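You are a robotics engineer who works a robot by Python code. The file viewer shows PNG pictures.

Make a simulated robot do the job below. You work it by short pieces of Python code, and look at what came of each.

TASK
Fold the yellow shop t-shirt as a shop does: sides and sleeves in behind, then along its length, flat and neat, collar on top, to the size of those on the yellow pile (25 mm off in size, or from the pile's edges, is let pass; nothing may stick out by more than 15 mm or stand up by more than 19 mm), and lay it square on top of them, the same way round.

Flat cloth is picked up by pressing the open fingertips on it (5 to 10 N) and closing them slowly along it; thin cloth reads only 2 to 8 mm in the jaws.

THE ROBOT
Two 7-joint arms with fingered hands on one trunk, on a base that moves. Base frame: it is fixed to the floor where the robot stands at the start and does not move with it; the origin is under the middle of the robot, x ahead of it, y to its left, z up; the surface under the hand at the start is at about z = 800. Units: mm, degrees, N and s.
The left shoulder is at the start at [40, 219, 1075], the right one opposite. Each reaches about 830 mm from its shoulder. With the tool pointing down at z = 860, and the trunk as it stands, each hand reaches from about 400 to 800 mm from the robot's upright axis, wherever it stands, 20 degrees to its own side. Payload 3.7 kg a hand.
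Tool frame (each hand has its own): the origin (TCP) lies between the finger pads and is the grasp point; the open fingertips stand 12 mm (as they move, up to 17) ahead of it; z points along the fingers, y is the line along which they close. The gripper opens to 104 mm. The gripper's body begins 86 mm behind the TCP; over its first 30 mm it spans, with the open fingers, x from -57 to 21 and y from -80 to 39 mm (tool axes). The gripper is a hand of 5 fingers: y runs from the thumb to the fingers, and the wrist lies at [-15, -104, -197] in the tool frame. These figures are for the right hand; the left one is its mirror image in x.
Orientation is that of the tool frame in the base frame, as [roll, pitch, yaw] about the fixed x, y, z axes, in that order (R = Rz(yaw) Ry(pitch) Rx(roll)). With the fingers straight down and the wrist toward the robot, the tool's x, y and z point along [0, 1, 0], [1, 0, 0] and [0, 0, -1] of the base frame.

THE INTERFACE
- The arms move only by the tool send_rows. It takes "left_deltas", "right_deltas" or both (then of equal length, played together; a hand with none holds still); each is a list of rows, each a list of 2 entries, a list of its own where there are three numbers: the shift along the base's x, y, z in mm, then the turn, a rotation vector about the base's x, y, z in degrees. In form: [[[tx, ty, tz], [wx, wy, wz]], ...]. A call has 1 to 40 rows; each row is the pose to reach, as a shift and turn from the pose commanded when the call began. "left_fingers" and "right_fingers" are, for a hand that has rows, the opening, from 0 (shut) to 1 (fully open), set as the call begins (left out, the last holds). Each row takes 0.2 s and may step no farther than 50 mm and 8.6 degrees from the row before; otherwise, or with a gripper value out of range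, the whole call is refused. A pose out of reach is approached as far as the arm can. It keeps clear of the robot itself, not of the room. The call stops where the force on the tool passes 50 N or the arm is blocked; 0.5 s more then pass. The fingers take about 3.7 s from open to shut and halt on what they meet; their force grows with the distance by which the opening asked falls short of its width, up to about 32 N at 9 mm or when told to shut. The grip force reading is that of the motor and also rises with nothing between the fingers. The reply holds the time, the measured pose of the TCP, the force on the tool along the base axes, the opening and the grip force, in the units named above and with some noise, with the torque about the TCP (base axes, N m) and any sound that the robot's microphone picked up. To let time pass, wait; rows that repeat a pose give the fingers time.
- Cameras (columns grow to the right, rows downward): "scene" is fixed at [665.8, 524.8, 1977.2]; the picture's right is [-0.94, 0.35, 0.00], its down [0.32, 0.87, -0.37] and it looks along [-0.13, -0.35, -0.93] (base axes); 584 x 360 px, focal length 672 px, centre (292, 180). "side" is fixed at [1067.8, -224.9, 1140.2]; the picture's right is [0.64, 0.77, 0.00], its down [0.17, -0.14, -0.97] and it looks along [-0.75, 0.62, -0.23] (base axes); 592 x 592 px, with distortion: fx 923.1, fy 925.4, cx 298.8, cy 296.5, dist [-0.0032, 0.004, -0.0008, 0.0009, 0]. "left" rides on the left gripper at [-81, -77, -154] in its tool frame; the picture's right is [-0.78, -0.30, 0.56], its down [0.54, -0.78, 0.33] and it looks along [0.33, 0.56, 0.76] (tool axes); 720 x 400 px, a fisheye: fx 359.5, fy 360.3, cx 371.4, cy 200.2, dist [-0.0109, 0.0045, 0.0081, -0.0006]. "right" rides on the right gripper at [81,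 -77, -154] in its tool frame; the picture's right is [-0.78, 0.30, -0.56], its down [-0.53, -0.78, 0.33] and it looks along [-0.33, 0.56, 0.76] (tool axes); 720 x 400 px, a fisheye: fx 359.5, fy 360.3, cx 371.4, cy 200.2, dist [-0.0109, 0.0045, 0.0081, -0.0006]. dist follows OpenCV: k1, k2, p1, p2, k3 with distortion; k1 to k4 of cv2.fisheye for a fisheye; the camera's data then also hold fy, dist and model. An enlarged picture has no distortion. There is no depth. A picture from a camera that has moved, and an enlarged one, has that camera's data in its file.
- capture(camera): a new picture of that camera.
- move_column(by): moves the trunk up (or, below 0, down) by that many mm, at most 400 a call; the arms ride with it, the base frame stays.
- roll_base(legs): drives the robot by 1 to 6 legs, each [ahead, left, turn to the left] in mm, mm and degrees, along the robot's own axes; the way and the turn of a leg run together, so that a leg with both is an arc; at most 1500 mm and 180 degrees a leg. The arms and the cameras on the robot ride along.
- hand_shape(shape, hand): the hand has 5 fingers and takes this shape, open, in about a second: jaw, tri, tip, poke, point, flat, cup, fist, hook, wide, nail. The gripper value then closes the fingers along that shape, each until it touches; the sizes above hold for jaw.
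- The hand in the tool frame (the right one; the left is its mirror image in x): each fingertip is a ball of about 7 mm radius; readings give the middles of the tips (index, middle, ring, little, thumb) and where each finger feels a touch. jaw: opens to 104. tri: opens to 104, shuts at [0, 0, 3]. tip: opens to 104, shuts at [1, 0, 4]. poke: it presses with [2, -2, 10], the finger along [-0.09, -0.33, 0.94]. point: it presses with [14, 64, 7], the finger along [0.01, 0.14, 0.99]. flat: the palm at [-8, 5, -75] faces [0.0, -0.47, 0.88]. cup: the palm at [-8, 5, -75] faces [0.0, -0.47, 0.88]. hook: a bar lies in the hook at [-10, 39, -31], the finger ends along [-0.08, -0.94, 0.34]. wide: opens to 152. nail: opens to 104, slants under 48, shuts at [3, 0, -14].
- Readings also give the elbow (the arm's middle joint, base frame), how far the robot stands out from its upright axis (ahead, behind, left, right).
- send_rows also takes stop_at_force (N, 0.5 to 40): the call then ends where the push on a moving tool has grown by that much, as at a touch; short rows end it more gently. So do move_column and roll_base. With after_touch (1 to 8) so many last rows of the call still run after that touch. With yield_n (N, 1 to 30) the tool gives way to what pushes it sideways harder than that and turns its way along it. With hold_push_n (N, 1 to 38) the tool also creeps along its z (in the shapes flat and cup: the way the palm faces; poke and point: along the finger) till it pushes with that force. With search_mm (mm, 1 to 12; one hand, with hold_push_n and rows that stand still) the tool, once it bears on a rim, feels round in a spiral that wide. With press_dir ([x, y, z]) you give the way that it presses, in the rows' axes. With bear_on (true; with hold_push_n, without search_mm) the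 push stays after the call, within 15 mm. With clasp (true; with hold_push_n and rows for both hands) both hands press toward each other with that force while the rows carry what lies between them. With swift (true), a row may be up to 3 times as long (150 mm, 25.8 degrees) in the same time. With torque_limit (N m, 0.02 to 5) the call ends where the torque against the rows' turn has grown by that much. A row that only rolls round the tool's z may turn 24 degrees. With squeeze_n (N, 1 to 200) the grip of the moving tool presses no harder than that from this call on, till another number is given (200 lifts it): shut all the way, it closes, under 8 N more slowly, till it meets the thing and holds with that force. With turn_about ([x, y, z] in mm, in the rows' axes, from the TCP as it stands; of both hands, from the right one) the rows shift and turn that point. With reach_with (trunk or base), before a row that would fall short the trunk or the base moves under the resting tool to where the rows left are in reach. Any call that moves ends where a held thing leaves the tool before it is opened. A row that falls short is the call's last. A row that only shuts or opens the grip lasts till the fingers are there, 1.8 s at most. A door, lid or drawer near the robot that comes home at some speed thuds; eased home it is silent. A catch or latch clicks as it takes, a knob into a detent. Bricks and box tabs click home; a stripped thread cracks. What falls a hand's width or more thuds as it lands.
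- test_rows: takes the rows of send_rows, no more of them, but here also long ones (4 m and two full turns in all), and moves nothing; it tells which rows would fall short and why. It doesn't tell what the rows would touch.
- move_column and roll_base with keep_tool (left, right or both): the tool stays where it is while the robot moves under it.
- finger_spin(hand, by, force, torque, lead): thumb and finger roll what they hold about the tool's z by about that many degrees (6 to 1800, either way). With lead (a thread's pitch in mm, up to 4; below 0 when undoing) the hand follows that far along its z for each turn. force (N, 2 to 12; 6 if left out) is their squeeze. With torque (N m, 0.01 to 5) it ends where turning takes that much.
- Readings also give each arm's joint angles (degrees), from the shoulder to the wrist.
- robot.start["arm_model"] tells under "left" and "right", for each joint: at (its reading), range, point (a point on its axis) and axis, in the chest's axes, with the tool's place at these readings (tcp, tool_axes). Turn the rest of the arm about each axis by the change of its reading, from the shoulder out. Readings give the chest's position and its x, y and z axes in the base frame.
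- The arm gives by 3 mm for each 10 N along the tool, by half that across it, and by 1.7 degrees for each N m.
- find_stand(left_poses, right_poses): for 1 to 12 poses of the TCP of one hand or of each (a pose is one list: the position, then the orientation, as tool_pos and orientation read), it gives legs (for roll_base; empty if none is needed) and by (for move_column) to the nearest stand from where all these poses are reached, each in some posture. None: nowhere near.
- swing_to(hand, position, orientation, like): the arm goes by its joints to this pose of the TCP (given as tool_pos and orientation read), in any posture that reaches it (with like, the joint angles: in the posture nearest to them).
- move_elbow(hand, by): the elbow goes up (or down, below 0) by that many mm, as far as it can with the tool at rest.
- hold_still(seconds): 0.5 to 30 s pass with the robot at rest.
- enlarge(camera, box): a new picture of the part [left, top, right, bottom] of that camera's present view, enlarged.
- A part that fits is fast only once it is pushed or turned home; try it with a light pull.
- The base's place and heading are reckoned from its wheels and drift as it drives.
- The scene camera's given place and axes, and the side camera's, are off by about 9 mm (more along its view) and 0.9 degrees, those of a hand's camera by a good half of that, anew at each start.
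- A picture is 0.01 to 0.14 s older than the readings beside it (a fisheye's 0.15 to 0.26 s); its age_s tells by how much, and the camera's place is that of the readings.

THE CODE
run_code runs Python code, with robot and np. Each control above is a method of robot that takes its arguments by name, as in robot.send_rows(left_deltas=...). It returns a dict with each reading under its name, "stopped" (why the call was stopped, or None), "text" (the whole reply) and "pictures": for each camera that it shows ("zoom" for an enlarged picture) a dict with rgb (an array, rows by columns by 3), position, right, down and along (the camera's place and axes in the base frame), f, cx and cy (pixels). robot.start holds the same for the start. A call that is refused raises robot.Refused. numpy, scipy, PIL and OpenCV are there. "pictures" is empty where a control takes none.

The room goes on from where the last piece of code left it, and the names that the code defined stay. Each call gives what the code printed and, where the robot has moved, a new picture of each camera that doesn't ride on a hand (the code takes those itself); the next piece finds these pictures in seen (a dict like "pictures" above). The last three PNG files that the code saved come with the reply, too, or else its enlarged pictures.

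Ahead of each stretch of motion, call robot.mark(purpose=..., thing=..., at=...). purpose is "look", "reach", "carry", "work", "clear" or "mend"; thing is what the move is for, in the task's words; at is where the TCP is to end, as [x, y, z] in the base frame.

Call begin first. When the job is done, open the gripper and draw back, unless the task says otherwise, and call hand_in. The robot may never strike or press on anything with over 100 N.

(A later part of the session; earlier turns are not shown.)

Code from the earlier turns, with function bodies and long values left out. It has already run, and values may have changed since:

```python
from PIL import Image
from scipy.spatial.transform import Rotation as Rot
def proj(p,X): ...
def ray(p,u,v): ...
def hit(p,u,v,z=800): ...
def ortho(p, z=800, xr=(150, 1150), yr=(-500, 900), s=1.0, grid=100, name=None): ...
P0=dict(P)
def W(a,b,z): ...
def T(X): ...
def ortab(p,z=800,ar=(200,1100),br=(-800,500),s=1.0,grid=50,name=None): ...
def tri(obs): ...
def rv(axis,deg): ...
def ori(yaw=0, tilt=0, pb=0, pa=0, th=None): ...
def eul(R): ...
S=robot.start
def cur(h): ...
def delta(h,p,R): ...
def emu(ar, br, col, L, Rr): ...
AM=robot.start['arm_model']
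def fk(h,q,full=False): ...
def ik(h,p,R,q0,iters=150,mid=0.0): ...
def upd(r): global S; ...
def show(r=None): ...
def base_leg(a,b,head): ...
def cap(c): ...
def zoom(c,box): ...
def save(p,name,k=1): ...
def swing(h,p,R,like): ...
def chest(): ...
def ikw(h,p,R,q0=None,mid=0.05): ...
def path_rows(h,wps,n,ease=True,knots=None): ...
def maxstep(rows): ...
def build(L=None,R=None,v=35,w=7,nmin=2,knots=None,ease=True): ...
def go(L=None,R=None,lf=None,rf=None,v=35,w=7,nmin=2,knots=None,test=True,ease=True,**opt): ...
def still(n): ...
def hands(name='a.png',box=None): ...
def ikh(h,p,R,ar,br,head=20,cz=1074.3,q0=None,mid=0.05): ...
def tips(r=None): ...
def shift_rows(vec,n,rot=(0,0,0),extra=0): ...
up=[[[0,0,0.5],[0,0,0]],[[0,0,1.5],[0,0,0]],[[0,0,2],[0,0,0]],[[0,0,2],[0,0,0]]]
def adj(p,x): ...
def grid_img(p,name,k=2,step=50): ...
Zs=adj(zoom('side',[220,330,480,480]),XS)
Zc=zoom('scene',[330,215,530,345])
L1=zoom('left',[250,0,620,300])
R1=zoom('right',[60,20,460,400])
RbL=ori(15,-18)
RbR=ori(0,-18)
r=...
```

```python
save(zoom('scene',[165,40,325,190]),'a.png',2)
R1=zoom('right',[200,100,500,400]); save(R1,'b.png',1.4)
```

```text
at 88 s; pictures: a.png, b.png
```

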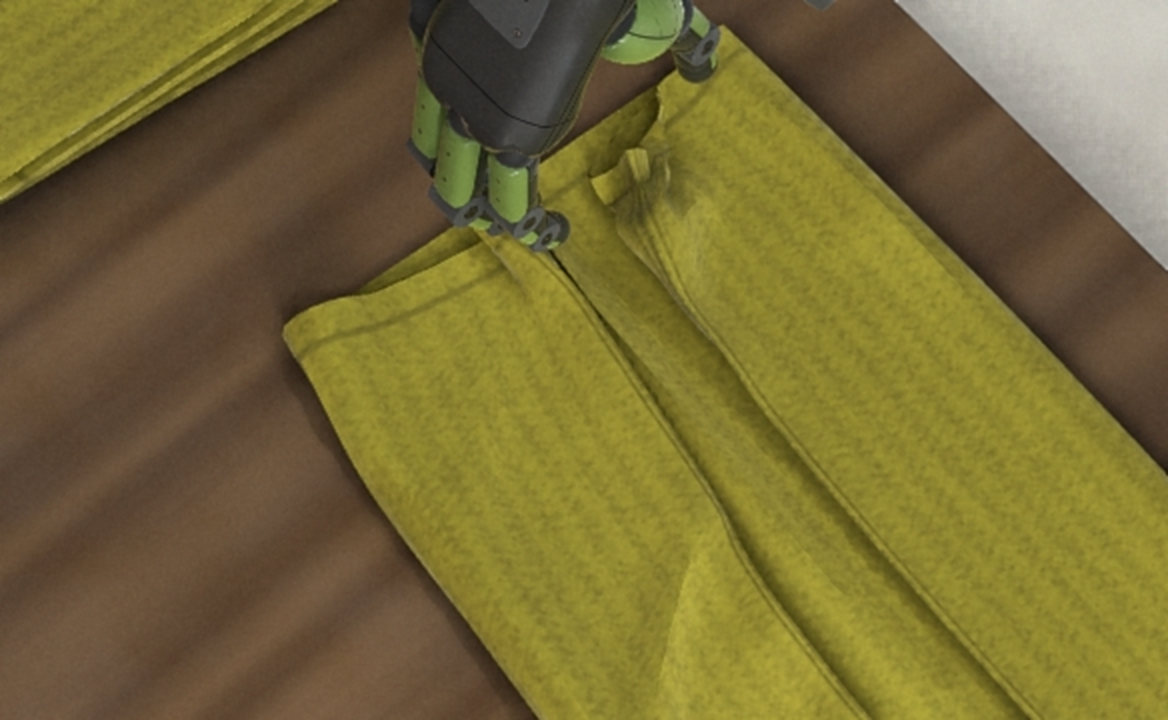

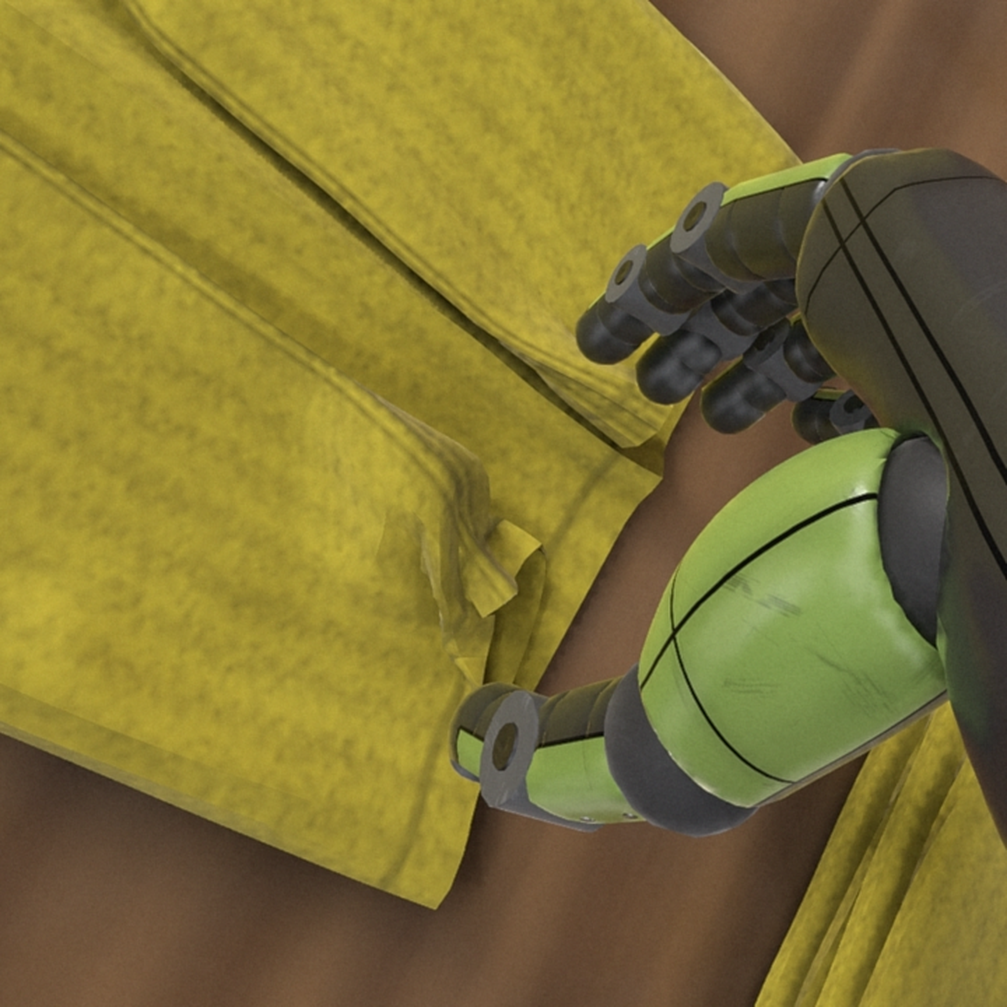

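```python
def handcam(h,p,R_):
    s=-1 if h=='left' else 1
    ref=P0[h]; p0=np.array(robot.start[h+'_tool_pos']); Rr0=Rot.from_euler('xyz',robot.start[h+'_orientation'],degrees=True).as_matrix()
    q={k:v for k,v in ref.items() if k!='rgb'}
    for k in ('right','down','along'): q[k]=R_@Rr0.T@ref[k]
    q['position']=p+R_@Rr0.T@(ref['position']-p0); return q
E=lambda e:Rot.from_euler('xyz',e,degrees=True).as_matrix()
print(T(hit(handcam('left',np.array([61.2,364.2,1045.2]),E([-179.4,0.6,110.4])),491,311,0)),T(hit(handcam('left',W(150.9,214.5,840.4),E([179.9,0.1,98.1])),440,340,0)))
def seq(ar,br,hd,poses,cz=1074.3,qs=None,pr=True):
    qs=dict(qs or {h:np.array(S[h+'_joint angles']) for h in ('left','right')}); worst=999
    for nm,db,L_,R_ in poses:
        out=nm
        for h,(p,Rm) in (('left',L_),('right',R_)):
            q,e,er,el=ikh(h,p,Rm,ar,br+db,20+hd,cz,qs[h],mid=0.03); qs[h]=q
            lo,hi=np.array(AM[h]['range']).T; m=np.minimum(q-lo,hi-q).min(); worst=min(worst,m-e-er)
            out+=f' | {h[0]} {np.round(q).astype(int)} e{e} m{m:.0f} elb{np.round(el).astype(int)}'
        if pr: print(out)
    return worst
poses=[('pick',0,(W(530,-300,816),ori(-110)),(W(390,-300,816),ori(-70))),
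       ('up  ',0,(W(570,-165,1020),ori(-110,0,0,-10)),(W(390,-165,1020),ori(-70,0,0,-10))),
       ('lay ',380,(W(570,335,850),ori(-110,0,0,-50)),(W(390,335,850),ori(-70,0,0,-50))),
       ('pik2',380,(W(570,340,820),ori(-110)),(W(390,340,820),ori(-70)))]
res=[]
for hd in (-30,-45,-60):
    for ar in (-40,10):
        for br in (100,180,260):
            res.append((seq(ar,br,hd,poses,pr=False),hd,ar,br))
res.sort(reverse=True); print(res)
seq(res[0][2],res[0][3],res[0][1],poses)
```

```text
[308.4 491.    0. ] [307.1 496.5   0. ]
[(np.float64(-59.5), -45, -40, 180), (np.float64(-59.800000000000004), -60, 10, 180), (np.float64(-67.9), -45, 10, 180), (np.float64(-70.8), -60, -40, 260), (np.float64(-80.2103946956905), -30, 10, 180), (np.float64(-82.3), -30, -40, 100), (np.float64(-82.60000000000001), -30, 10, 100), (np.float64(-84.5), -45, 10, 260), (np.float64(-86.0), -45, -40, 100), (np.float64(-98.89999999999999), -60, 10, 100), (np.float64(-102.89999999999999), -60, 10, 260), (np.float64(-103.96144342231216), -30, -40, 180), (np.float64(-110.5), -45, -40, 260), (np.float64(-112.6), -45, 10, 100), (np.float64(-114.3), -60, -40, 180), (np.float64(-132.1), -60, -40, 100), (np.float64(-157.2), -30, 10, 260), (np.float64(-173.2), -30, -40, 260)]
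pick | l [ 82  -2 -56   7  88 -63 -66] e49.3 m5 elb[ 343   64 1043] | r [ 77   4 -78  58  37 -84  78] e0.0 m27 elb[  47 -226 1006]
up   | l [100  10 -46   4  88 -85 -71] e4.9 m2 elb[ 388  120 1146] | r [112  -7 -96  69  68 -99  95] e0.0 m16 elb[  77 -168 1191]
lay  | l [  67   28  -11    4  109  -91 -120] e53.8 m2 elb[431 599 981] | r [  42  -21  -80   74  -51 -113   67] e37.9 m2 elb[ 65 330 864]
pik2 | l [ 82  18 -45   4  84 -87 -84] e42.4 m2 elb[ 418  533 1048] | r [  78  -16  -89   73   43 -105  108] e0.0 m7 elb[ 114  246 1015]
at 88 s; pictures: none, as the robot has not moved
```

```python
NOM={'left':np.array([70,45,-60,95,55,-75,30.]),'right':np.array([70,45,-60,95,55,-75,30.])}
def seq(ar,br,hd,poses,cz=1074.3,pr=True):
    worst=999
    for nm,db,L_,R_ in poses:
        out=nm
        for h,(p,Rm) in (('left',L_),('right',R_)):
            q,e,er,el=ikh(h,p,Rm,ar,br+db,20+hd,cz,NOM[h],mid=0.03)
            lo,hi=np.array(AM[h]['range']).T; mm=np.minimum(q-lo,hi-q); mm[3]=min(q[3]-25,144-q[3]); m=mm.min(); worst=min(worst,m-e-er)
            out+=f' | {h[0]} {np.round(q).astype(int)} e{e} m{m:.0f} elb{np.round(el).astype(int)}'
        if pr: print(out)
    return round(float(worst),1)
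for yl_,yr_ in ((-80,80),(-90,90)):
  poses=[('pick',0,(W(530,-300,816),ori(yl_)),(W(390,-300,816),ori(yr_))),
       ('sprd',0,(W(570,-300,816),ori(yl_)),(W(390,-300,816),ori(yr_))),
       ('up  ',0,(W(570,-165,1020),ori(yl_,0,0,-10)),(W(390,-165,1020),ori(yr_,0,0,-10))),
       ('lay ',380,(W(570,335,850),ori(yl_,0,0,-48)),(W(390,335,850),ori(yr_,0,0,-45))),
       ('rake',380,(W(570,410,845),ori(yl_,0,0,0)),(W(390,410,845),ori(yr_,0,0,-20)))]
  for cz in (1074,1140):
    for ar,br in ((45,-90),(30,-40)):
        print(yl_,cz,ar,br,seq(ar,br,0,poses,cz))
```

```text
pick | l [ 73  -9 -74  59  77 -61 -18] e0.0 m14 elb[382  60 990] | r [ 51  73 -58 124  99 -60 -38] e0.0 m20 elb[ 175 -609 1012]
sprd | l [ 75 -14 -72  42  83 -61 -31] e0.0 m9 elb[ 378   30 1005] | r [ 51  73 -58 124  99 -60 -38] e0.0 m20 elb[ 175 -609 1012]
up   | l [ 86  12 -58  70  95 -75 -23] e0.0 m35 elb[ 398  174 1065] | r [ 98  40 -67 118 107 -84   2] e0.0 m26 elb[ 335 -500 1119]
lay  | l [ 39  23 -26  73 113 -70 -67] e0.0 m45 elb[285 621 858] | r [ 97  -4 -99  93  91 -90  14] e0.0 m19 elb[ 397  110 1109]
rake | l [ 67  36 -60  83  94 -75 -41] e0.0 m40 elb[332 682 983] | r [ 85   1 -87  97  77 -78  16] e0.0 m24 elb[ 400   86 1047]
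-80 1074 45 -90 8.6
pick | l [ 82 -21 -90  37 100 -52 -28] e1.6 m2 elb[ 355   45 1036] | r [ 49  77 -56 117 107 -62 -50] e0.0 m27 elb[ 142 -567 1025]
sprd | l [ 81 -21 -85  31  99 -52 -34] e18.8 m2 elb[ 354   45 1032] | r [ 49  77 -56 117 107 -62 -50] e0.0 m27 elb[ 142 -567 1025]
up   | l [ 89   2 -60  59  94 -73 -26] e0.0 m25 elb[ 386  173 1079] | r [ 97  48 -66 116 110 -87  -7] e0.0 m28 elb[ 293 -484 1109]
lay  | l [ 43  17 -29  68 111 -66 -68] e0.0 m40 elb[290 640 862] | r [ 97   5 -99 100  90 -89  12] e0.0 m26 elb[ 384  110 1111]
rake | l [ 69  28 -61  77  91 -74 -39] e0.0 m41 elb[341 693 984] | r [ 84  10 -85 103  78 -79  13] e0.0 m33 elb[ 383   86 1043]
-80 1074 30 -40 -19.3
pick | l [ 66 -10 -74  54  73 -56 -24] e0.0 m13 elb[ 367   52 1019] | r [ 45  71 -64 120  94 -53 -43] e0.0 m24 elb[ 176 -604 1059]
sprd | l [ 69 -17 -71  34  80 -56 -38] e0.0 m6 elb[ 363   15 1040] | r [ 45  71 -64 120  94 -53 -43] e0.0 m24 elb[ 176 -604 1059]
up   | l [ 78  13 -59  74  91 -71 -25] e0.0 m36 elb[ 392  181 1086] | r [ 89  42 -69 123  98 -80   2] e0.0 m21 elb[ 333 -509 1142]
lay  | l [ 36  19 -25  63 113 -72 -78] e0.0 m38 elb[278 604 909] | r [  86   -4 -100   91   81  -89   14] e0.0 m19 elb[ 397  111 1115]
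rake | l [ 62  36 -62  80  92 -68 -46] e0.0 m47 elb[ 324  679 1023] | r [ 74   1 -88  96  67 -77  14] e0.0 m24 elb[ 389   85 1055]
-80 1140 45 -90 5.8
pick | l [ 74 -21 -90  35  95 -47 -31] e7.4 m2 elb[ 347   45 1062] | r [ 41  74 -58 113 102 -56 -55] e0.0 m31 elb[ 144 -561 1068]
sprd | l [ 76 -21 -94  30 105 -45 -38] e25.7 m2 elb[ 349   45 1071] | r [ 41  74 -58 113 102 -56 -55] e0.0 m31 elb[ 144 -561 1068]
up   | l [ 81   4 -61  63  90 -69 -27] e0.0 m27 elb[ 384  182 1100] | r [ 86  50 -66 122 101 -82  -8] e0.0 m22 elb[ 286 -492 1134]
lay  | l [ 40  13 -28  58 111 -69 -79] e0.0 m33 elb[282 622 915] | r [  86    5 -101   98   80  -89   12] e0.0 m26 elb[ 385  111 1117]
rake | l [ 64  28 -64  75  89 -68 -44] e0.0 m47 elb[ 332  690 1022] | r [ 74  10 -87 102  68 -77  10] e0.0 m33 elb[ 372   86 1053]
-80 1140 30 -40 -26.7
pick | l [ 74 -11 -73  52  85 -64 -35] e0.0 m12 elb[380  47 995] | r [ 52  70 -58 120 104 -67 -49] e0.0 m24 elb[ 189 -603 1004]
sprd | l [ 77 -19 -69  30  89 -65 -49] e0.0 m4 elb[ 371    5 1016] | r [ 52  70 -58 120 104 -67 -49] e0.0 m24 elb[ 189 -603 1004]
up   | l [ 87   9 -57  64 100 -79 -36] e0.0 m32 elb[ 399  160 1069] | r [ 97  39 -67 114 112 -86  -9] e0.0 m29 elb[ 340 -494 1114]
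lay  | l [ 43  21 -26  67 115 -77 -78] e0.0 m38 elb[300 612 868] | r [ 95  -4 -98  89  96 -90   2] e0.0 m19 elb[ 398  110 1101]
rake | l [ 69  34 -61  77  98 -80 -53] e0.0 m35 elb[342 670 987] | r [ 84   0 -85  94  83 -78   3] e0.0 m23 elb[ 399   87 1042]
-90 1074 45 -90 3.7
pick | l [ 82 -21 -90  34 108 -55 -43] e9.6 m2 elb[ 355   45 1037] | r [ 50  74 -56 113 110 -70 -60] e0.0 m31 elb[ 157 -561 1015]
sprd | l [ 82 -21 -87  29 107 -55 -48] e27.4 m2 elb[ 355   45 1034] | r [ 50  74 -56 113 110 -70 -60] e0.0 m31 elb[ 157 -561 1015]
up   | l [ 90  -1 -58  50  99 -78 -40] e0.0 m22 elb[ 385  156 1085] | r [ 96  46 -66 112 115 -89 -18] e0.0 m26 elb[ 299 -477 1107]
lay  | l [ 46  15 -29  62 113 -74 -79] e0.0 m37 elb[304 629 874] | r [ 96   5 -98  96  95 -90   0] e0.0 m25 elb[ 385  111 1103]
rake | l [ 71  26 -61  71  95 -79 -51] e0.0 m36 elb[348 679 987] | r [ 83   9 -84  99  84 -79   0] e0.0 m32 elb[ 383   88 1039]
-90 1074 30 -40 -29.1
pick | l [ 67 -13 -73  46  82 -60 -41] e0.0 m10 elb[ 366   36 1027] | r [ 46  68 -63 116  99 -59 -54] e0.0 m28 elb[ 188 -598 1051]
sprd | l [ 75 -21 -89  23 110 -56 -58] e2.9 m-2 elb[ 363   -5 1069] | r [ 46  68 -63 116  99 -59 -54] e0.0 m28 elb[ 188 -598 1051]
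up   | l [ 79  11 -58  68  96 -75 -38] e0.0 m34 elb[ 394  169 1090] | r [ 88  41 -69 119 103 -81 -10] e0.0 m25 elb[ 337 -503 1138]
lay  | l [ 41  18 -26  56 115 -79 -89] e0.0 m31 elb[295 596 921] | r [ 85  -4 -99  88  86 -89   2] e0.0 m19 elb[ 397  111 1109]
rake | l [ 63  33 -62  74  96 -74 -59] e0.0 m41 elb[ 334  665 1025] | r [ 74   0 -87  92  74 -76   1] e0.0 m23 elb[ 389   86 1054]
-90 1140 45 -90 -5.5
pick | l [ 76 -21 -94  32 108 -49 -47] e15.8 m2 elb[ 348   45 1069] | r [ 42  71 -57 109 105 -63 -65] e0.0 m35 elb[ 157 -555 1058]
sprd | l [ 74 -21 -85  28 102 -51 -51] e34.0 m2 elb[ 347   45 1063] | r [ 42  71 -57 109 105 -63 -65] e0.0 m35 elb[ 157 -555 1058]
up   | l [ 82   1 -59  55  96 -74 -41] e0.0 m24 elb[ 384  166 1106] | r [ 86  48 -67 118 106 -84 -19] e0.0 m26 elb[ 293 -486 1133]
lay  | l [ 44  11 -28  51 113 -76 -90] e0.0 m26 elb[299 611 929] | r [ 86   5 -99  94  85 -89   0] e0.0 m26 elb[ 385  112 1113]
rake | l [ 65  25 -64  68  94 -73 -56] e0.0 m42 elb[ 340  675 1026] | r [ 74   9 -86  98  75 -77  -3] e0.0 m32 elb[ 372   88 1053]
-90 1140 30 -40 -36.3
at 88 s; pictures: none, as the robot has not moved
```

```python
robot.mark(purpose='reach',thing='yellow t-shirt, hem',at=list(map(float,W(530,-292,820))))
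r=upd(robot.roll_base(legs=[base_leg(45,-118,20)])); show()
RlH=ori(-85); RrH=ori(85)
r=go([(W(490,-90,900),ori(-35,-8)),(W(532,-288,875),RlH)],[(W(440,-335,893),ori(45,-8)),(W(392,-292,872),RrH)],lf=0.36,rf=0.36,v=40,w=7.5)
L1=zoom('left',[200,60,560,400]); R1=zoom('right',[183,60,543,400])
im=np.hstack([np.array(ortab(L1,810,(380,640),(-380,-200),4,grid=20)),np.array(ortab(R1,810,(290,550),(-380,-200),4,grid=20))]); Image.fromarray(im).save('b.png')
Image.fromarray(np.hstack([L1['rgb'],R1['rgb']])).save('a.png')
```

```text
t 89.6 stopped None base [83.4, -95.1, 19.8] ab [  45.8 -117.9] chest z 1075.1
  left abz [441.1  67.3 884.9] ori [-162.3, -0.1, 125.1] F [-0.3, 0.2, -0.2] open 69.7 gf 0.1 q [  73.7   50.5  -64.4  124.9   68.8 -104.5   81.8] elb [ 291.7  333.2 1024.1]
  right abz [ 544.1 -350.3  880.2] ori [-162.1, -0.1, 110.0] F [0.1, -0.2, 0.1] open 67.3 gf 0.0 q [ 71.8  47.  -59.9  99.8  66.  -94.8  45. ] elb [ 301.1 -558.7 1013.9]
t 94.2 stopped None base [83.4, -95.1, 19.8] ab [  45.8 -117.9] chest z 1075.1
  left abz [ 532.2 -287.9  874.2] ori [180.0, 0.0, 25.0] F [-0.1, 0.1, -0.2] open 37.2 gf 0.1 q [ 77.7  -2.2 -70.2  65.8  83.6 -68.2 -22.4] elb [ 392.4   69.1 1015. ]
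  right abz [ 392.3 -292.2  872.2] ori [179.8, 0.0, -165.2] F [0.2, 0.1, 0.4] open 39.3 gf 0.0 q [ 56.8  64.2 -51.9 124.4 101.2 -71.6 -31. ] elb [ 215.  -616.7 1003. ]
at 94 s; pictures: scene, side, b.png, a.png
```

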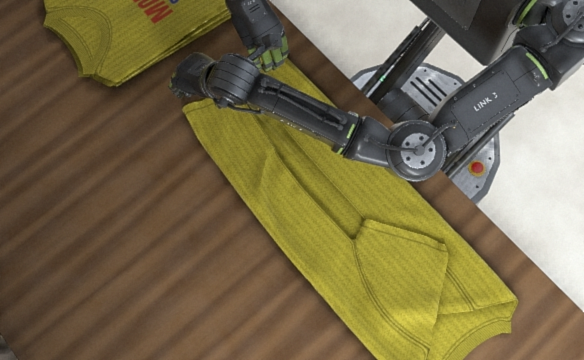

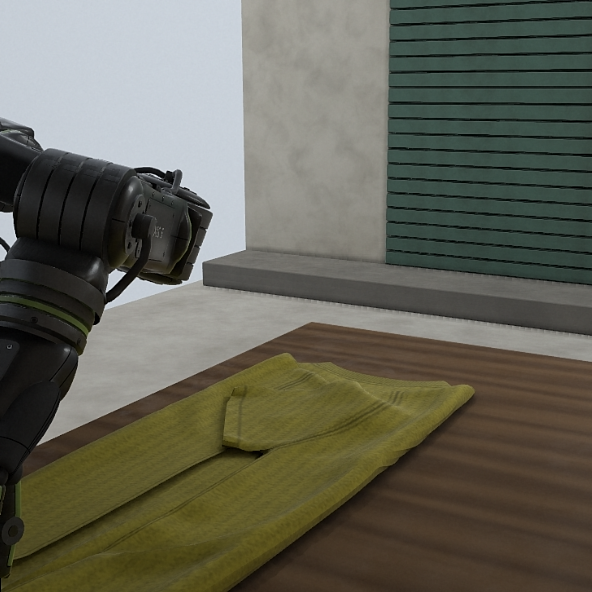

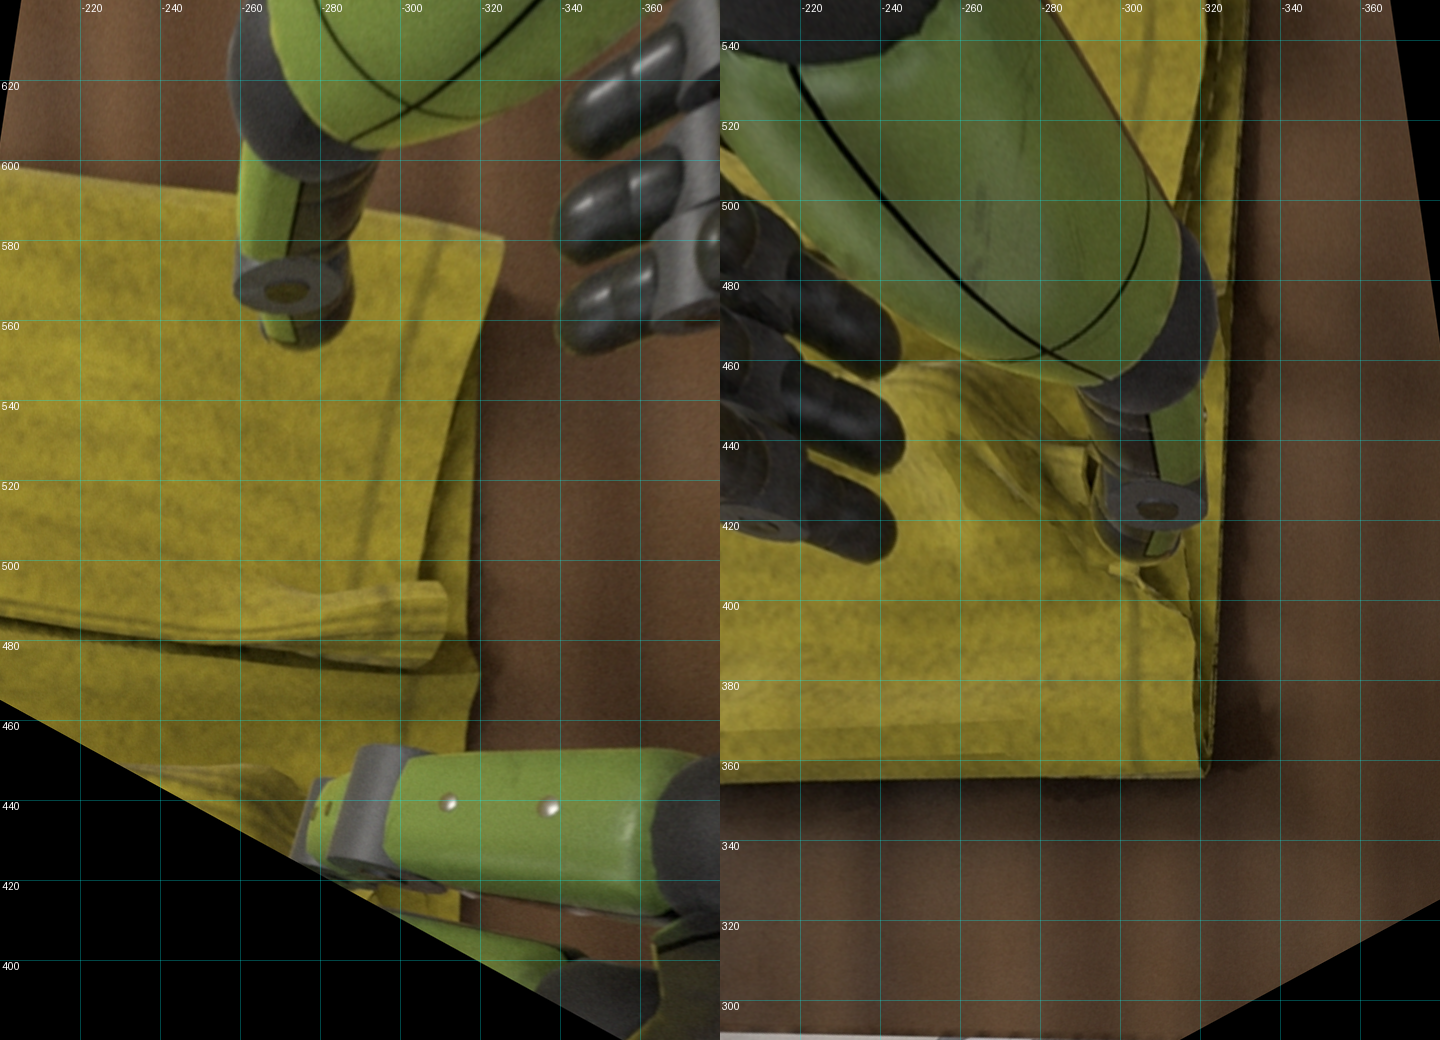

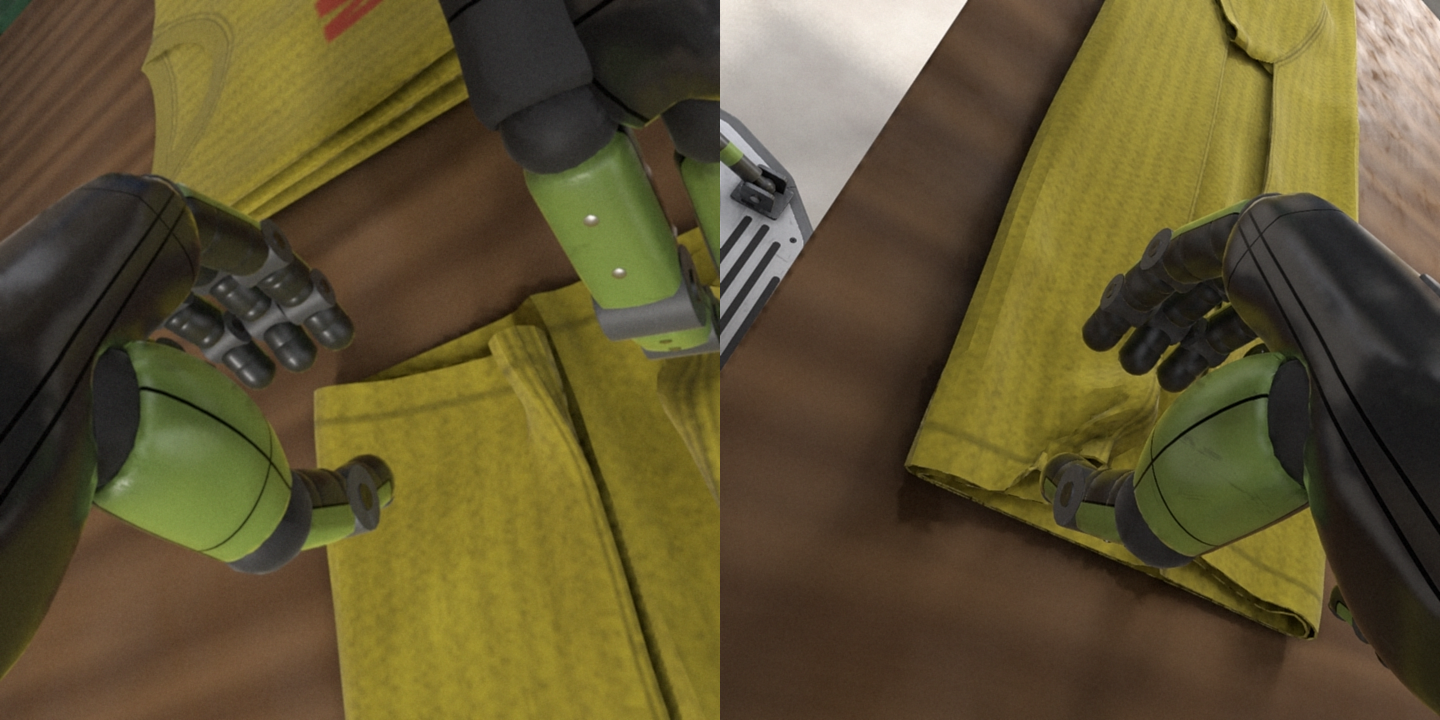

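```python
r=go([(W(534,-283,840),RlH),(W(534,-283,824),RlH)],[(W(392,-288,836),RrH),(W(392,-288,820),RrH)],knots=[0.6,1],nmin=5)
r=upd(robot.send_rows(left_deltas=still(6),right_deltas=still(6),hold_push_n=5.5)); show(); tips()
hands('a.png',[270,150,510,390])
```

```text
t 95.5 stopped None base [83.4, -95.1, 19.8] ab [  45.8 -117.9] chest z 1075.1
  left abz [ 533.8 -282.3  824.1] ori [180.0, 0.0, 25.0] F [-0.2, -0.1, -0.1] open 37.2 gf 0.0 q [ 74.7  -0.7 -75.5  65.3  84.6 -62.2 -24.9] elb [388.8  76.5 997.1]
  right abz [ 392.1 -287.8  820. ] ori [179.9, 0.0, -165.2] F [0.4, -0.2, 0.5] open 39.3 gf 0.1 q [ 50.5  63.5 -55.4 123.6  95.  -65.9 -34. ] elb [ 208.  -615.3  985. ]
t 97.3 stopped None base [83.4, -95.0, 19.8] ab [  45.9 -117.8] chest z 1075.4
  left abz [ 534.  -283.4  818. ] ori [179.8, -0.1, 25.0] F [0.2, 0.4, 5.4] open 37.2 gf 0.1 q [ 74.   -1.  -75.6  64.6  84.3 -61.5 -25.5] elb [388.1  74.9 993.1]
  right abz [ 391.8 -287.4  814.7] ori [-180.0, 0.1, -165.0] F [-0.3, 0.1, 6.0] open 35.6 gf 0.0 q [ 49.9  63.3 -55.7 123.2  94.4 -65.6 -34.7] elb [ 207.5 -614.   982.9]
   left tips [[-5.5, 24.5, 3.6], [11.6, 24.7, 3.6], [27.8, 26.7, -0.2], [43.7, 29.3, -12.0], [0.2, -26.2, 2.2]] tq [-0.05, -0.04, 0.0]
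   right tips [[6.3, 26.5, 4.0], [-10.7, 25.1, 4.0], [-26.8, 27.2, 1.2], [-42.6, 27.9, -13.4], [-0.5, -27.2, 3.1]] tq [-0.1, -0.02, 0.0]
at 97 s; pictures: scene, side, a.png
```

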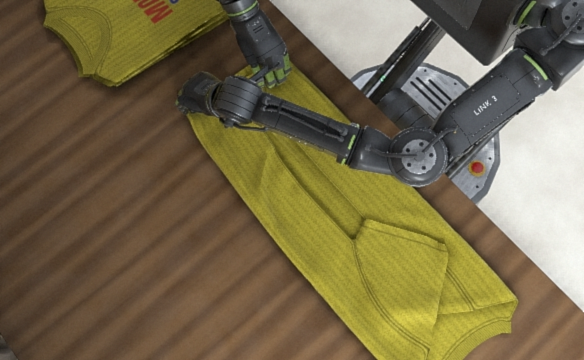

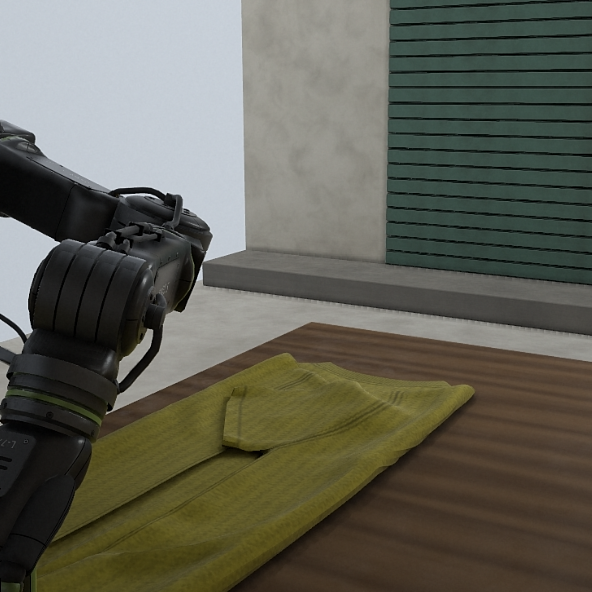

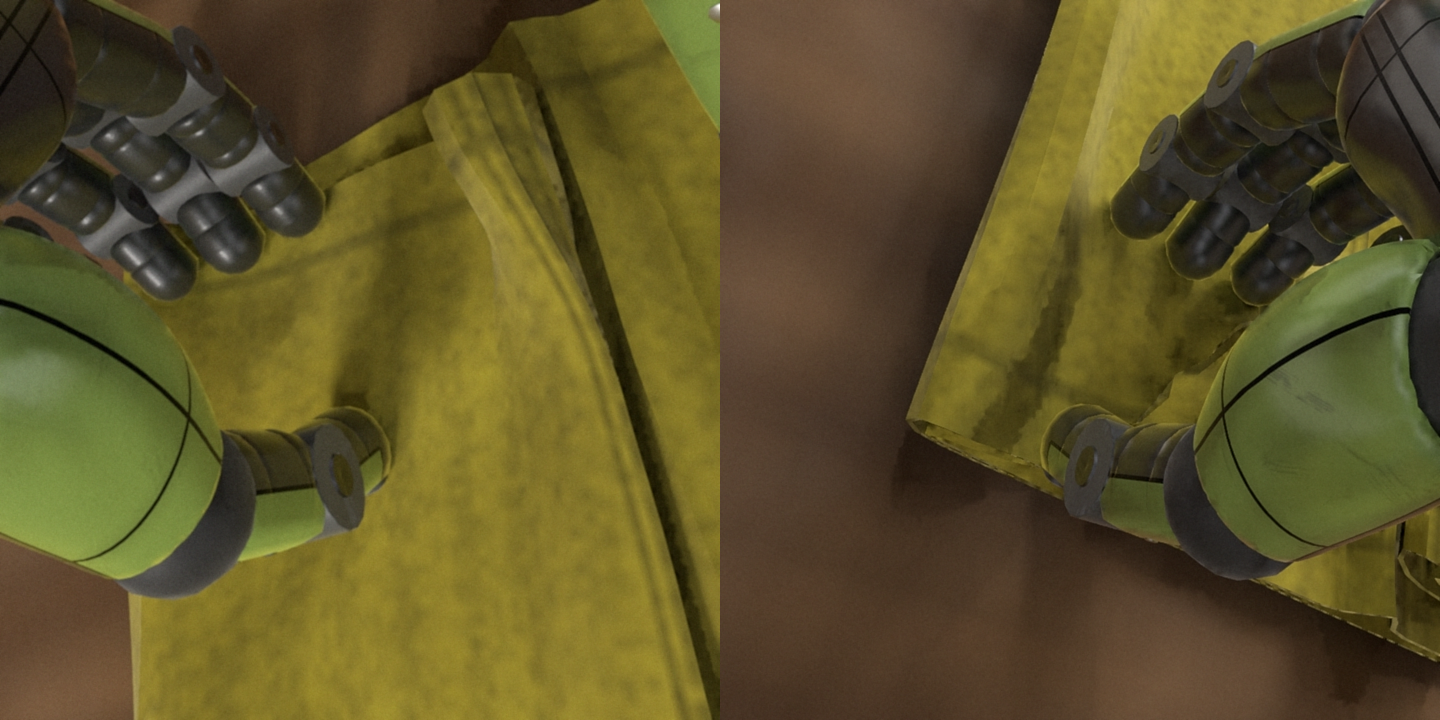

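```python
r=upd(robot.send_rows(left_deltas=still(6),right_deltas=still(6),left_fingers=0.12,right_fingers=0.12,hold_push_n=5.5,squeeze_n=14)); show(); tips()
hands('a.png',[270,150,510,390])
```

```text
t 99.4 stopped None base [83.4, -95.0, 19.8] ab [  45.9 -117.8] chest z 1075.4
  left abz [ 533.7 -283.3  817.5] ori [179.7, 0.0, 25.0] F [0.6, -0.5, 6.0] open 12.0 gf 2.4 q [ 73.9  -0.9 -75.5  64.7  84.3 -61.4 -25.6] elb [387.   75.2 992.1]
  right abz [ 392.2 -286.9  813.3] ori [179.8, 0.2, -164.7] F [-0.3, 1.1, 6.9] open 11.7 gf 1.5 q [ 49.7  63.1 -55.7 122.9  94.5 -65.4 -35.3] elb [ 207.6 -614.   982. ]
   left tips [[-6.0, 10.7, 3.6], [11.5, 12.1, 2.6], [27.6, 8.1, 0.0], [43.3, 9.9, -11.8], [-0.4, -9.3, 1.1]] tq [-0.1, -0.06, 0.01]
   right tips [[6.4, 12.3, 2.4], [-11.6, 10.9, 2.9], [-28.0, 7.9, 0.2], [-43.0, 10.4, -12.3], [0.0, -9.3, 2.2]] tq [-0.03, 0.02, 0.03]
at 100 s; pictures: scene, side, a.png
```

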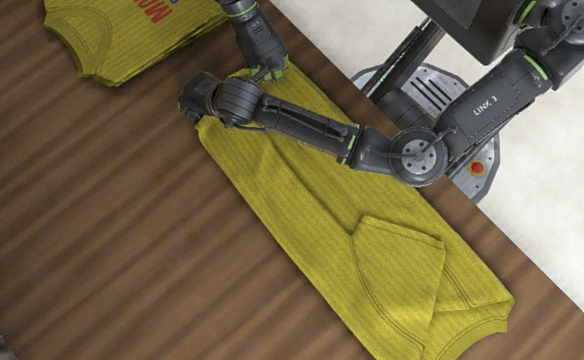

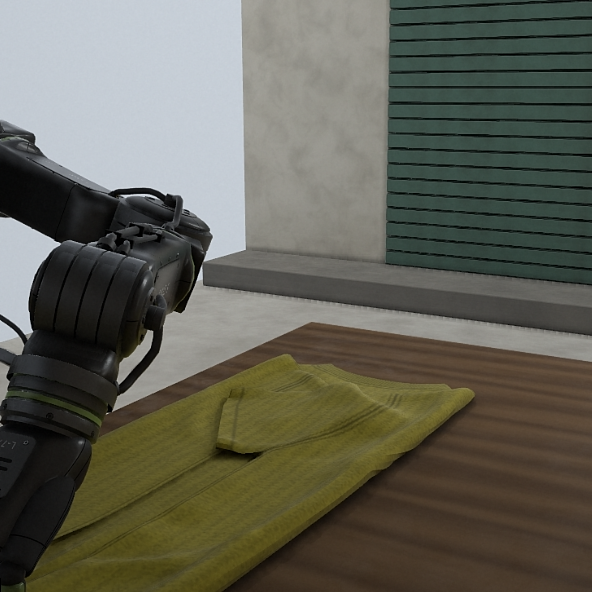

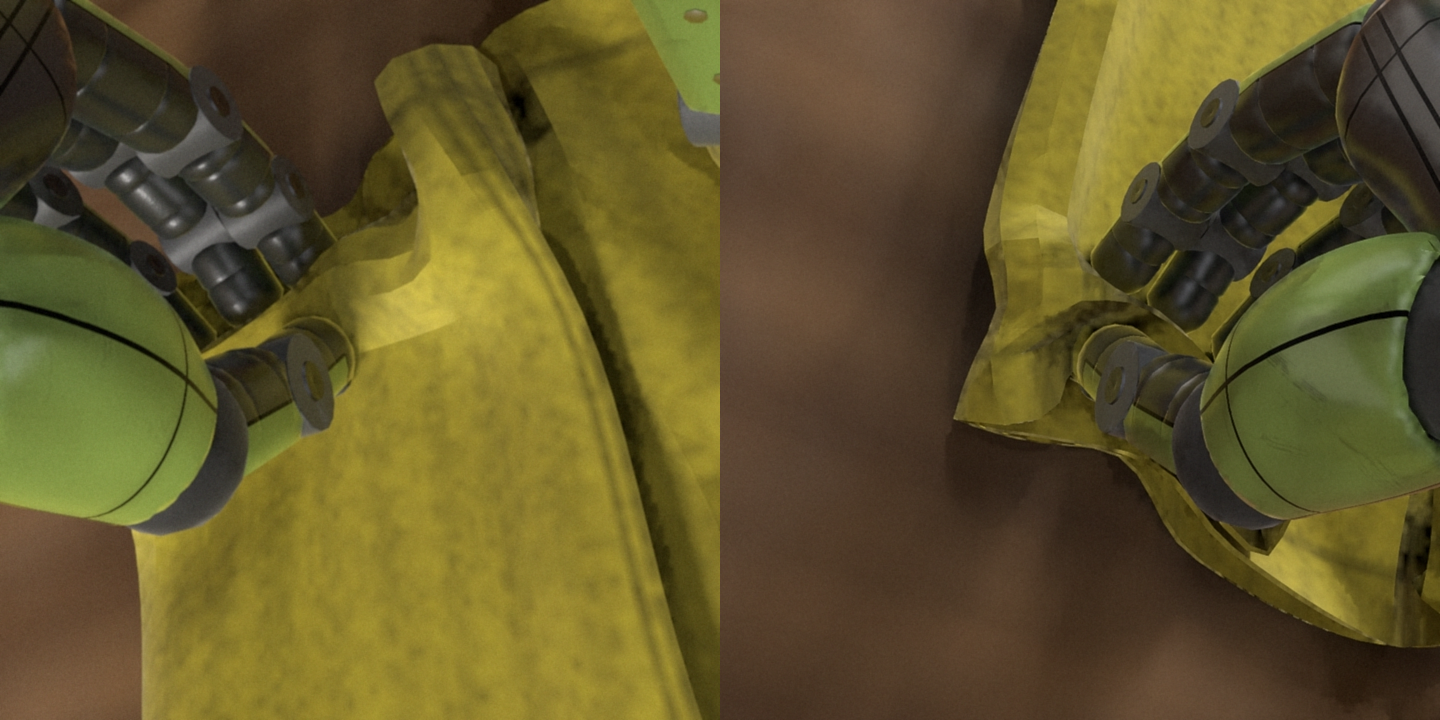

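```python
robot.mark(purpose='work',thing='yellow t-shirt, fold along its length',at=list(map(float,W(563,320,850))))
r=upd(robot.send_rows(left_deltas=up,right_deltas=up,left_fingers=0,right_fingers=0,squeeze_n=15)); show(); tips()
r=go([(W(548,-272,848),ori(-85,0,0,-3)),(W(559,-250,885),ori(-85,0,0,-6))],[(W(391,-276,845),ori(85,0,0,-3)),(W(390,-254,882),ori(85,0,0,-6))],v=18); tips()
hands('a.png',[170,40,570,400])
save(zoom('side',[0,300,290,592]),'b.png',1.5)
```

```text
t 101.0 stopped None base [83.4, -95.0, 19.8] ab [  45.9 -117.8] chest z 1075.3
  left abz [ 533.9 -283.4  817.7] ori [179.8, 0.1, 25.0] F [-1.0, -0.1, 4.5] open 7.8 gf 15.1 q [ 73.9  -1.  -75.5  64.6  84.4 -61.6 -25.6] elb [388.1  75.  993. ]
  right abz [ 392.  -287.3  813.9] ori [179.8, 0.1, -164.7] F [0.3, 0.8, 3.4] open 7.0 gf 14.9 q [ 49.7  63.2 -55.7 123.   94.6 -65.5 -35.2] elb [ 207.5 -614.   983. ]
   left tips [[-5.0, 10.8, 2.8], [11.4, 10.6, 3.0], [29.2, 6.7, 1.4], [42.5, 7.4, -12.6], [0.5, -8.4, 2.6]] tq [-0.08, -0.03, -0.02]
   right tips [[6.2, 10.9, 4.7], [-11.5, 10.1, 4.5], [-27.9, 5.4, -0.3], [-42.2, 7.7, -12.9], [0.4, -5.9, 1.7]] tq [0.02, 0.04, 0.03]
t 102.7 stopped None base [83.4, -95.1, 19.8] ab [  45.8 -117.9] chest z 1075.2
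  left abz [ 559.4 -249.3  883.3] ori [174.3, 0.5, 24.9] F [-0.5, -0.1, -0.6] open 7.5 gf 14.3 q [ 76.8   4.8 -68.1  67.   90.  -65.5 -29.9] elb [ 392.2  107.3 1009.9]
  right abz [ 389.7 -254.6  881.3] ori [-173.8, 0.5, -165.3] F [0.4, -0.1, 0.0] open 6.2 gf 14.7 q [ 63.3  53.5 -55.2 126.1  93.3 -79.7 -17.4] elb [ 265.2 -583.8  994.9]
   left tips [[-5.0, 10.8, 2.8], [11.4, 10.6, 3.0], [27.8, 5.8, 1.7], [42.5, 7.4, -12.6], [0.3, -7.0, 1.0]] tq [-0.05, -0.04, 0.02]
   right tips [[6.1, 10.4, 4.3], [-10.8, 8.6, 2.2], [-28.1, 4.2, 1.1], [-41.5, 7.0, -13.1], [0.4, -5.9, 1.7]] tq [0.03, 0.04, 0.0]
at 103 s; pictures: scene, side, a.png, b.png
```

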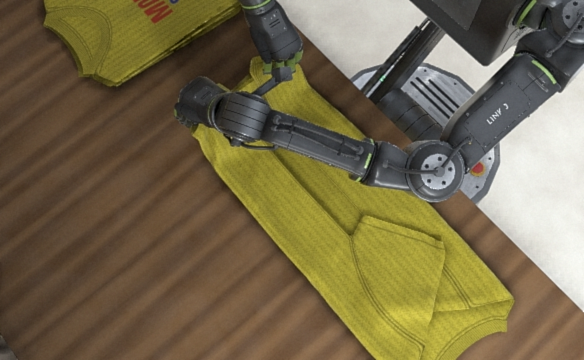

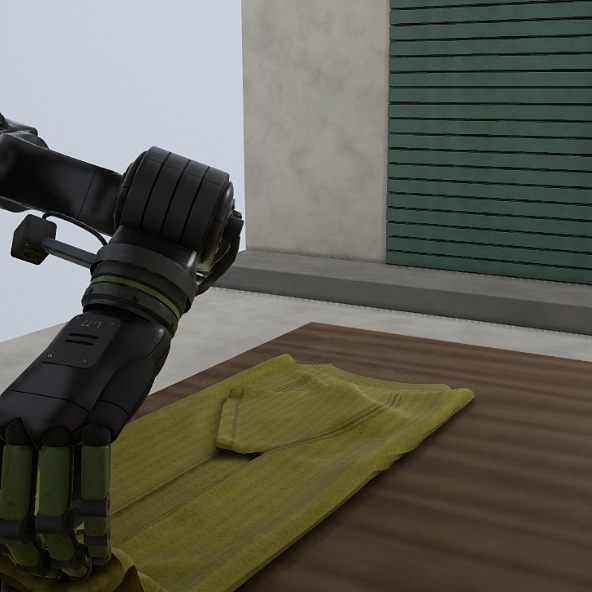

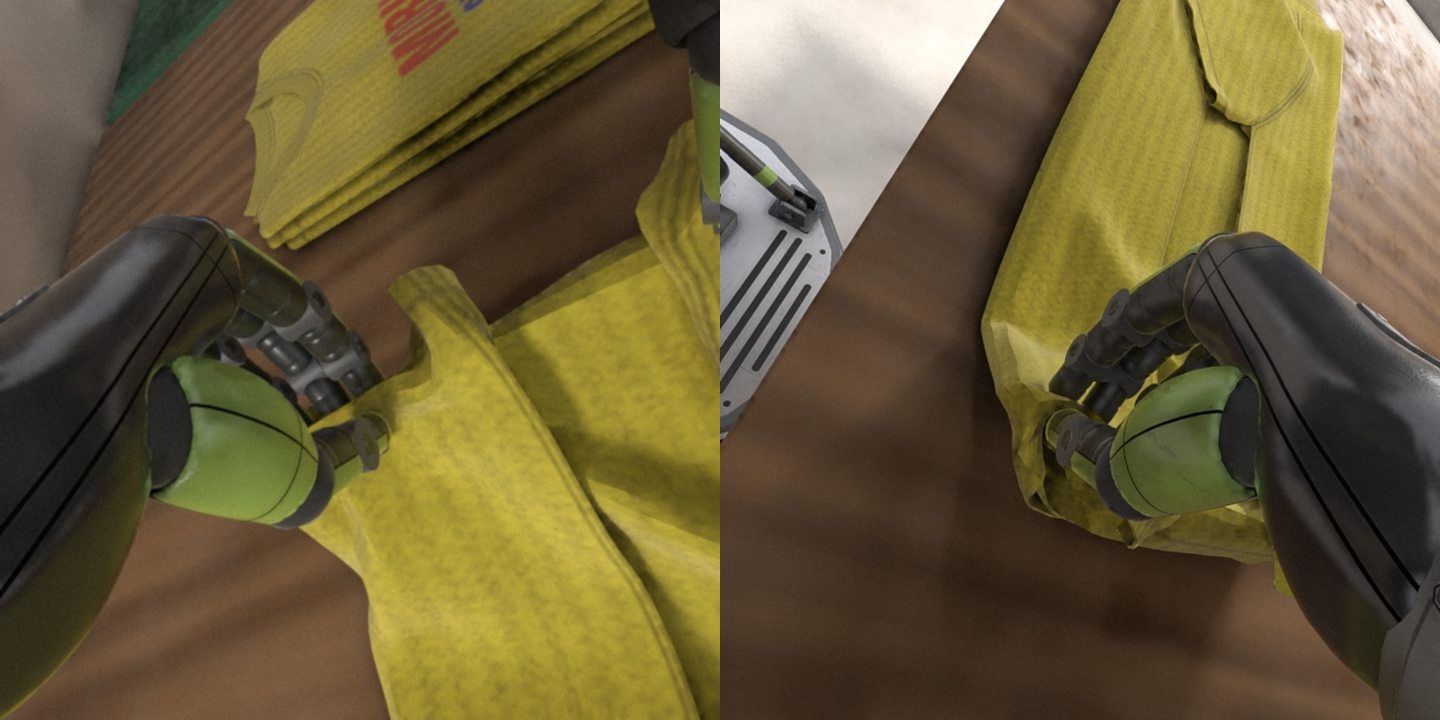

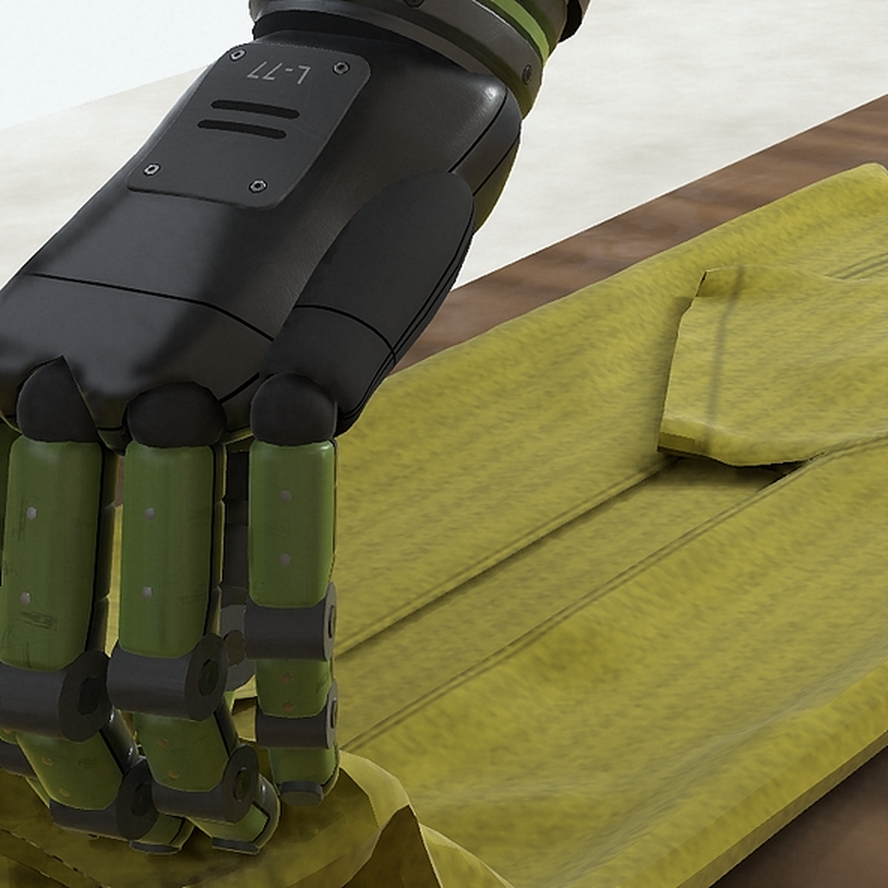

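```python
LP=zoom('left',[250,0,600,200])
r=go([(W(560,-210,940),ori(-85,0,0,-9)),(W(561,-165,995),ori(-85,0,0,-14))],[(W(390,-214,937),ori(85,0,0,-9)),(W(391,-169,992),ori(85,0,0,-14))],v=25)
if r:
    r=upd(robot.roll_base(legs=[[0,335,0]])); show(); tips()
hands('a.png')
save(LP,'b.png',1.5)
```

```text
t 106.1 stopped None base [83.4, -95.1, 19.8] ab [  45.8 -117.9] chest z 1075.2
  left abz [ 561.1 -165.1  995.1] ori [166.1, 1.1, 24.8] F [-0.7, 0.0, -0.9] open 7.5 gf 15.3 q [ 81.1  18.3 -57.8  76.8 100.4 -72.3 -30.3] elb [ 385.9  183.2 1039.2]
  right abz [ 391.3 -168.1  991.7] ori [-165.9, 1.3, -164.7] F [0.3, -0.1, 0.0] open 6.2 gf 15.5 q [ 86.   28.7 -57.9 115.4  98.  -95.9   2. ] elb [ 367.3 -476.5 1065.9]
t 108.5 stopped None base [-35.3, 213.9, 19.9] ab [ 40.  213.1] chest z 1075.2
  left abz [560.3 165.2 994.9] ori [166.2, 1.0, 24.7] F [-0.5, 0.1, -0.6] open 7.5 gf 14.8 q [ 81.2  18.3 -57.8  76.8 100.4 -72.3 -30.3] elb [ 386.7  515.8 1038.8]
  right abz [390.7 162.9 991.4] ori [-166.0, 1.3, -164.9] F [0.5, 0.0, 0.0] open 6.2 gf 14.2 q [ 86.   28.7 -57.9 115.4  98.1 -95.9   2. ] elb [ 365.8 -143.9 1065.9]
   left tips [[-5.0, 10.8, 2.8], [11.4, 10.6, 3.0], [27.8, 5.8, 1.7], [42.5, 7.4, -12.6], [0.3, -7.0, 1.0]] tq [-0.09, -0.05, 0.0]
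   right tips [[6.1, 10.4, 4.3], [-10.8, 8.6, 2.2], [-28.1, 4.2, 1.1], [-41.5, 7.0, -13.1], [0.4, -5.9, 1.7]] tq [0.01, 0.05, 0.01]
at 109 s; pictures: scene, side, a.png, b.png
```

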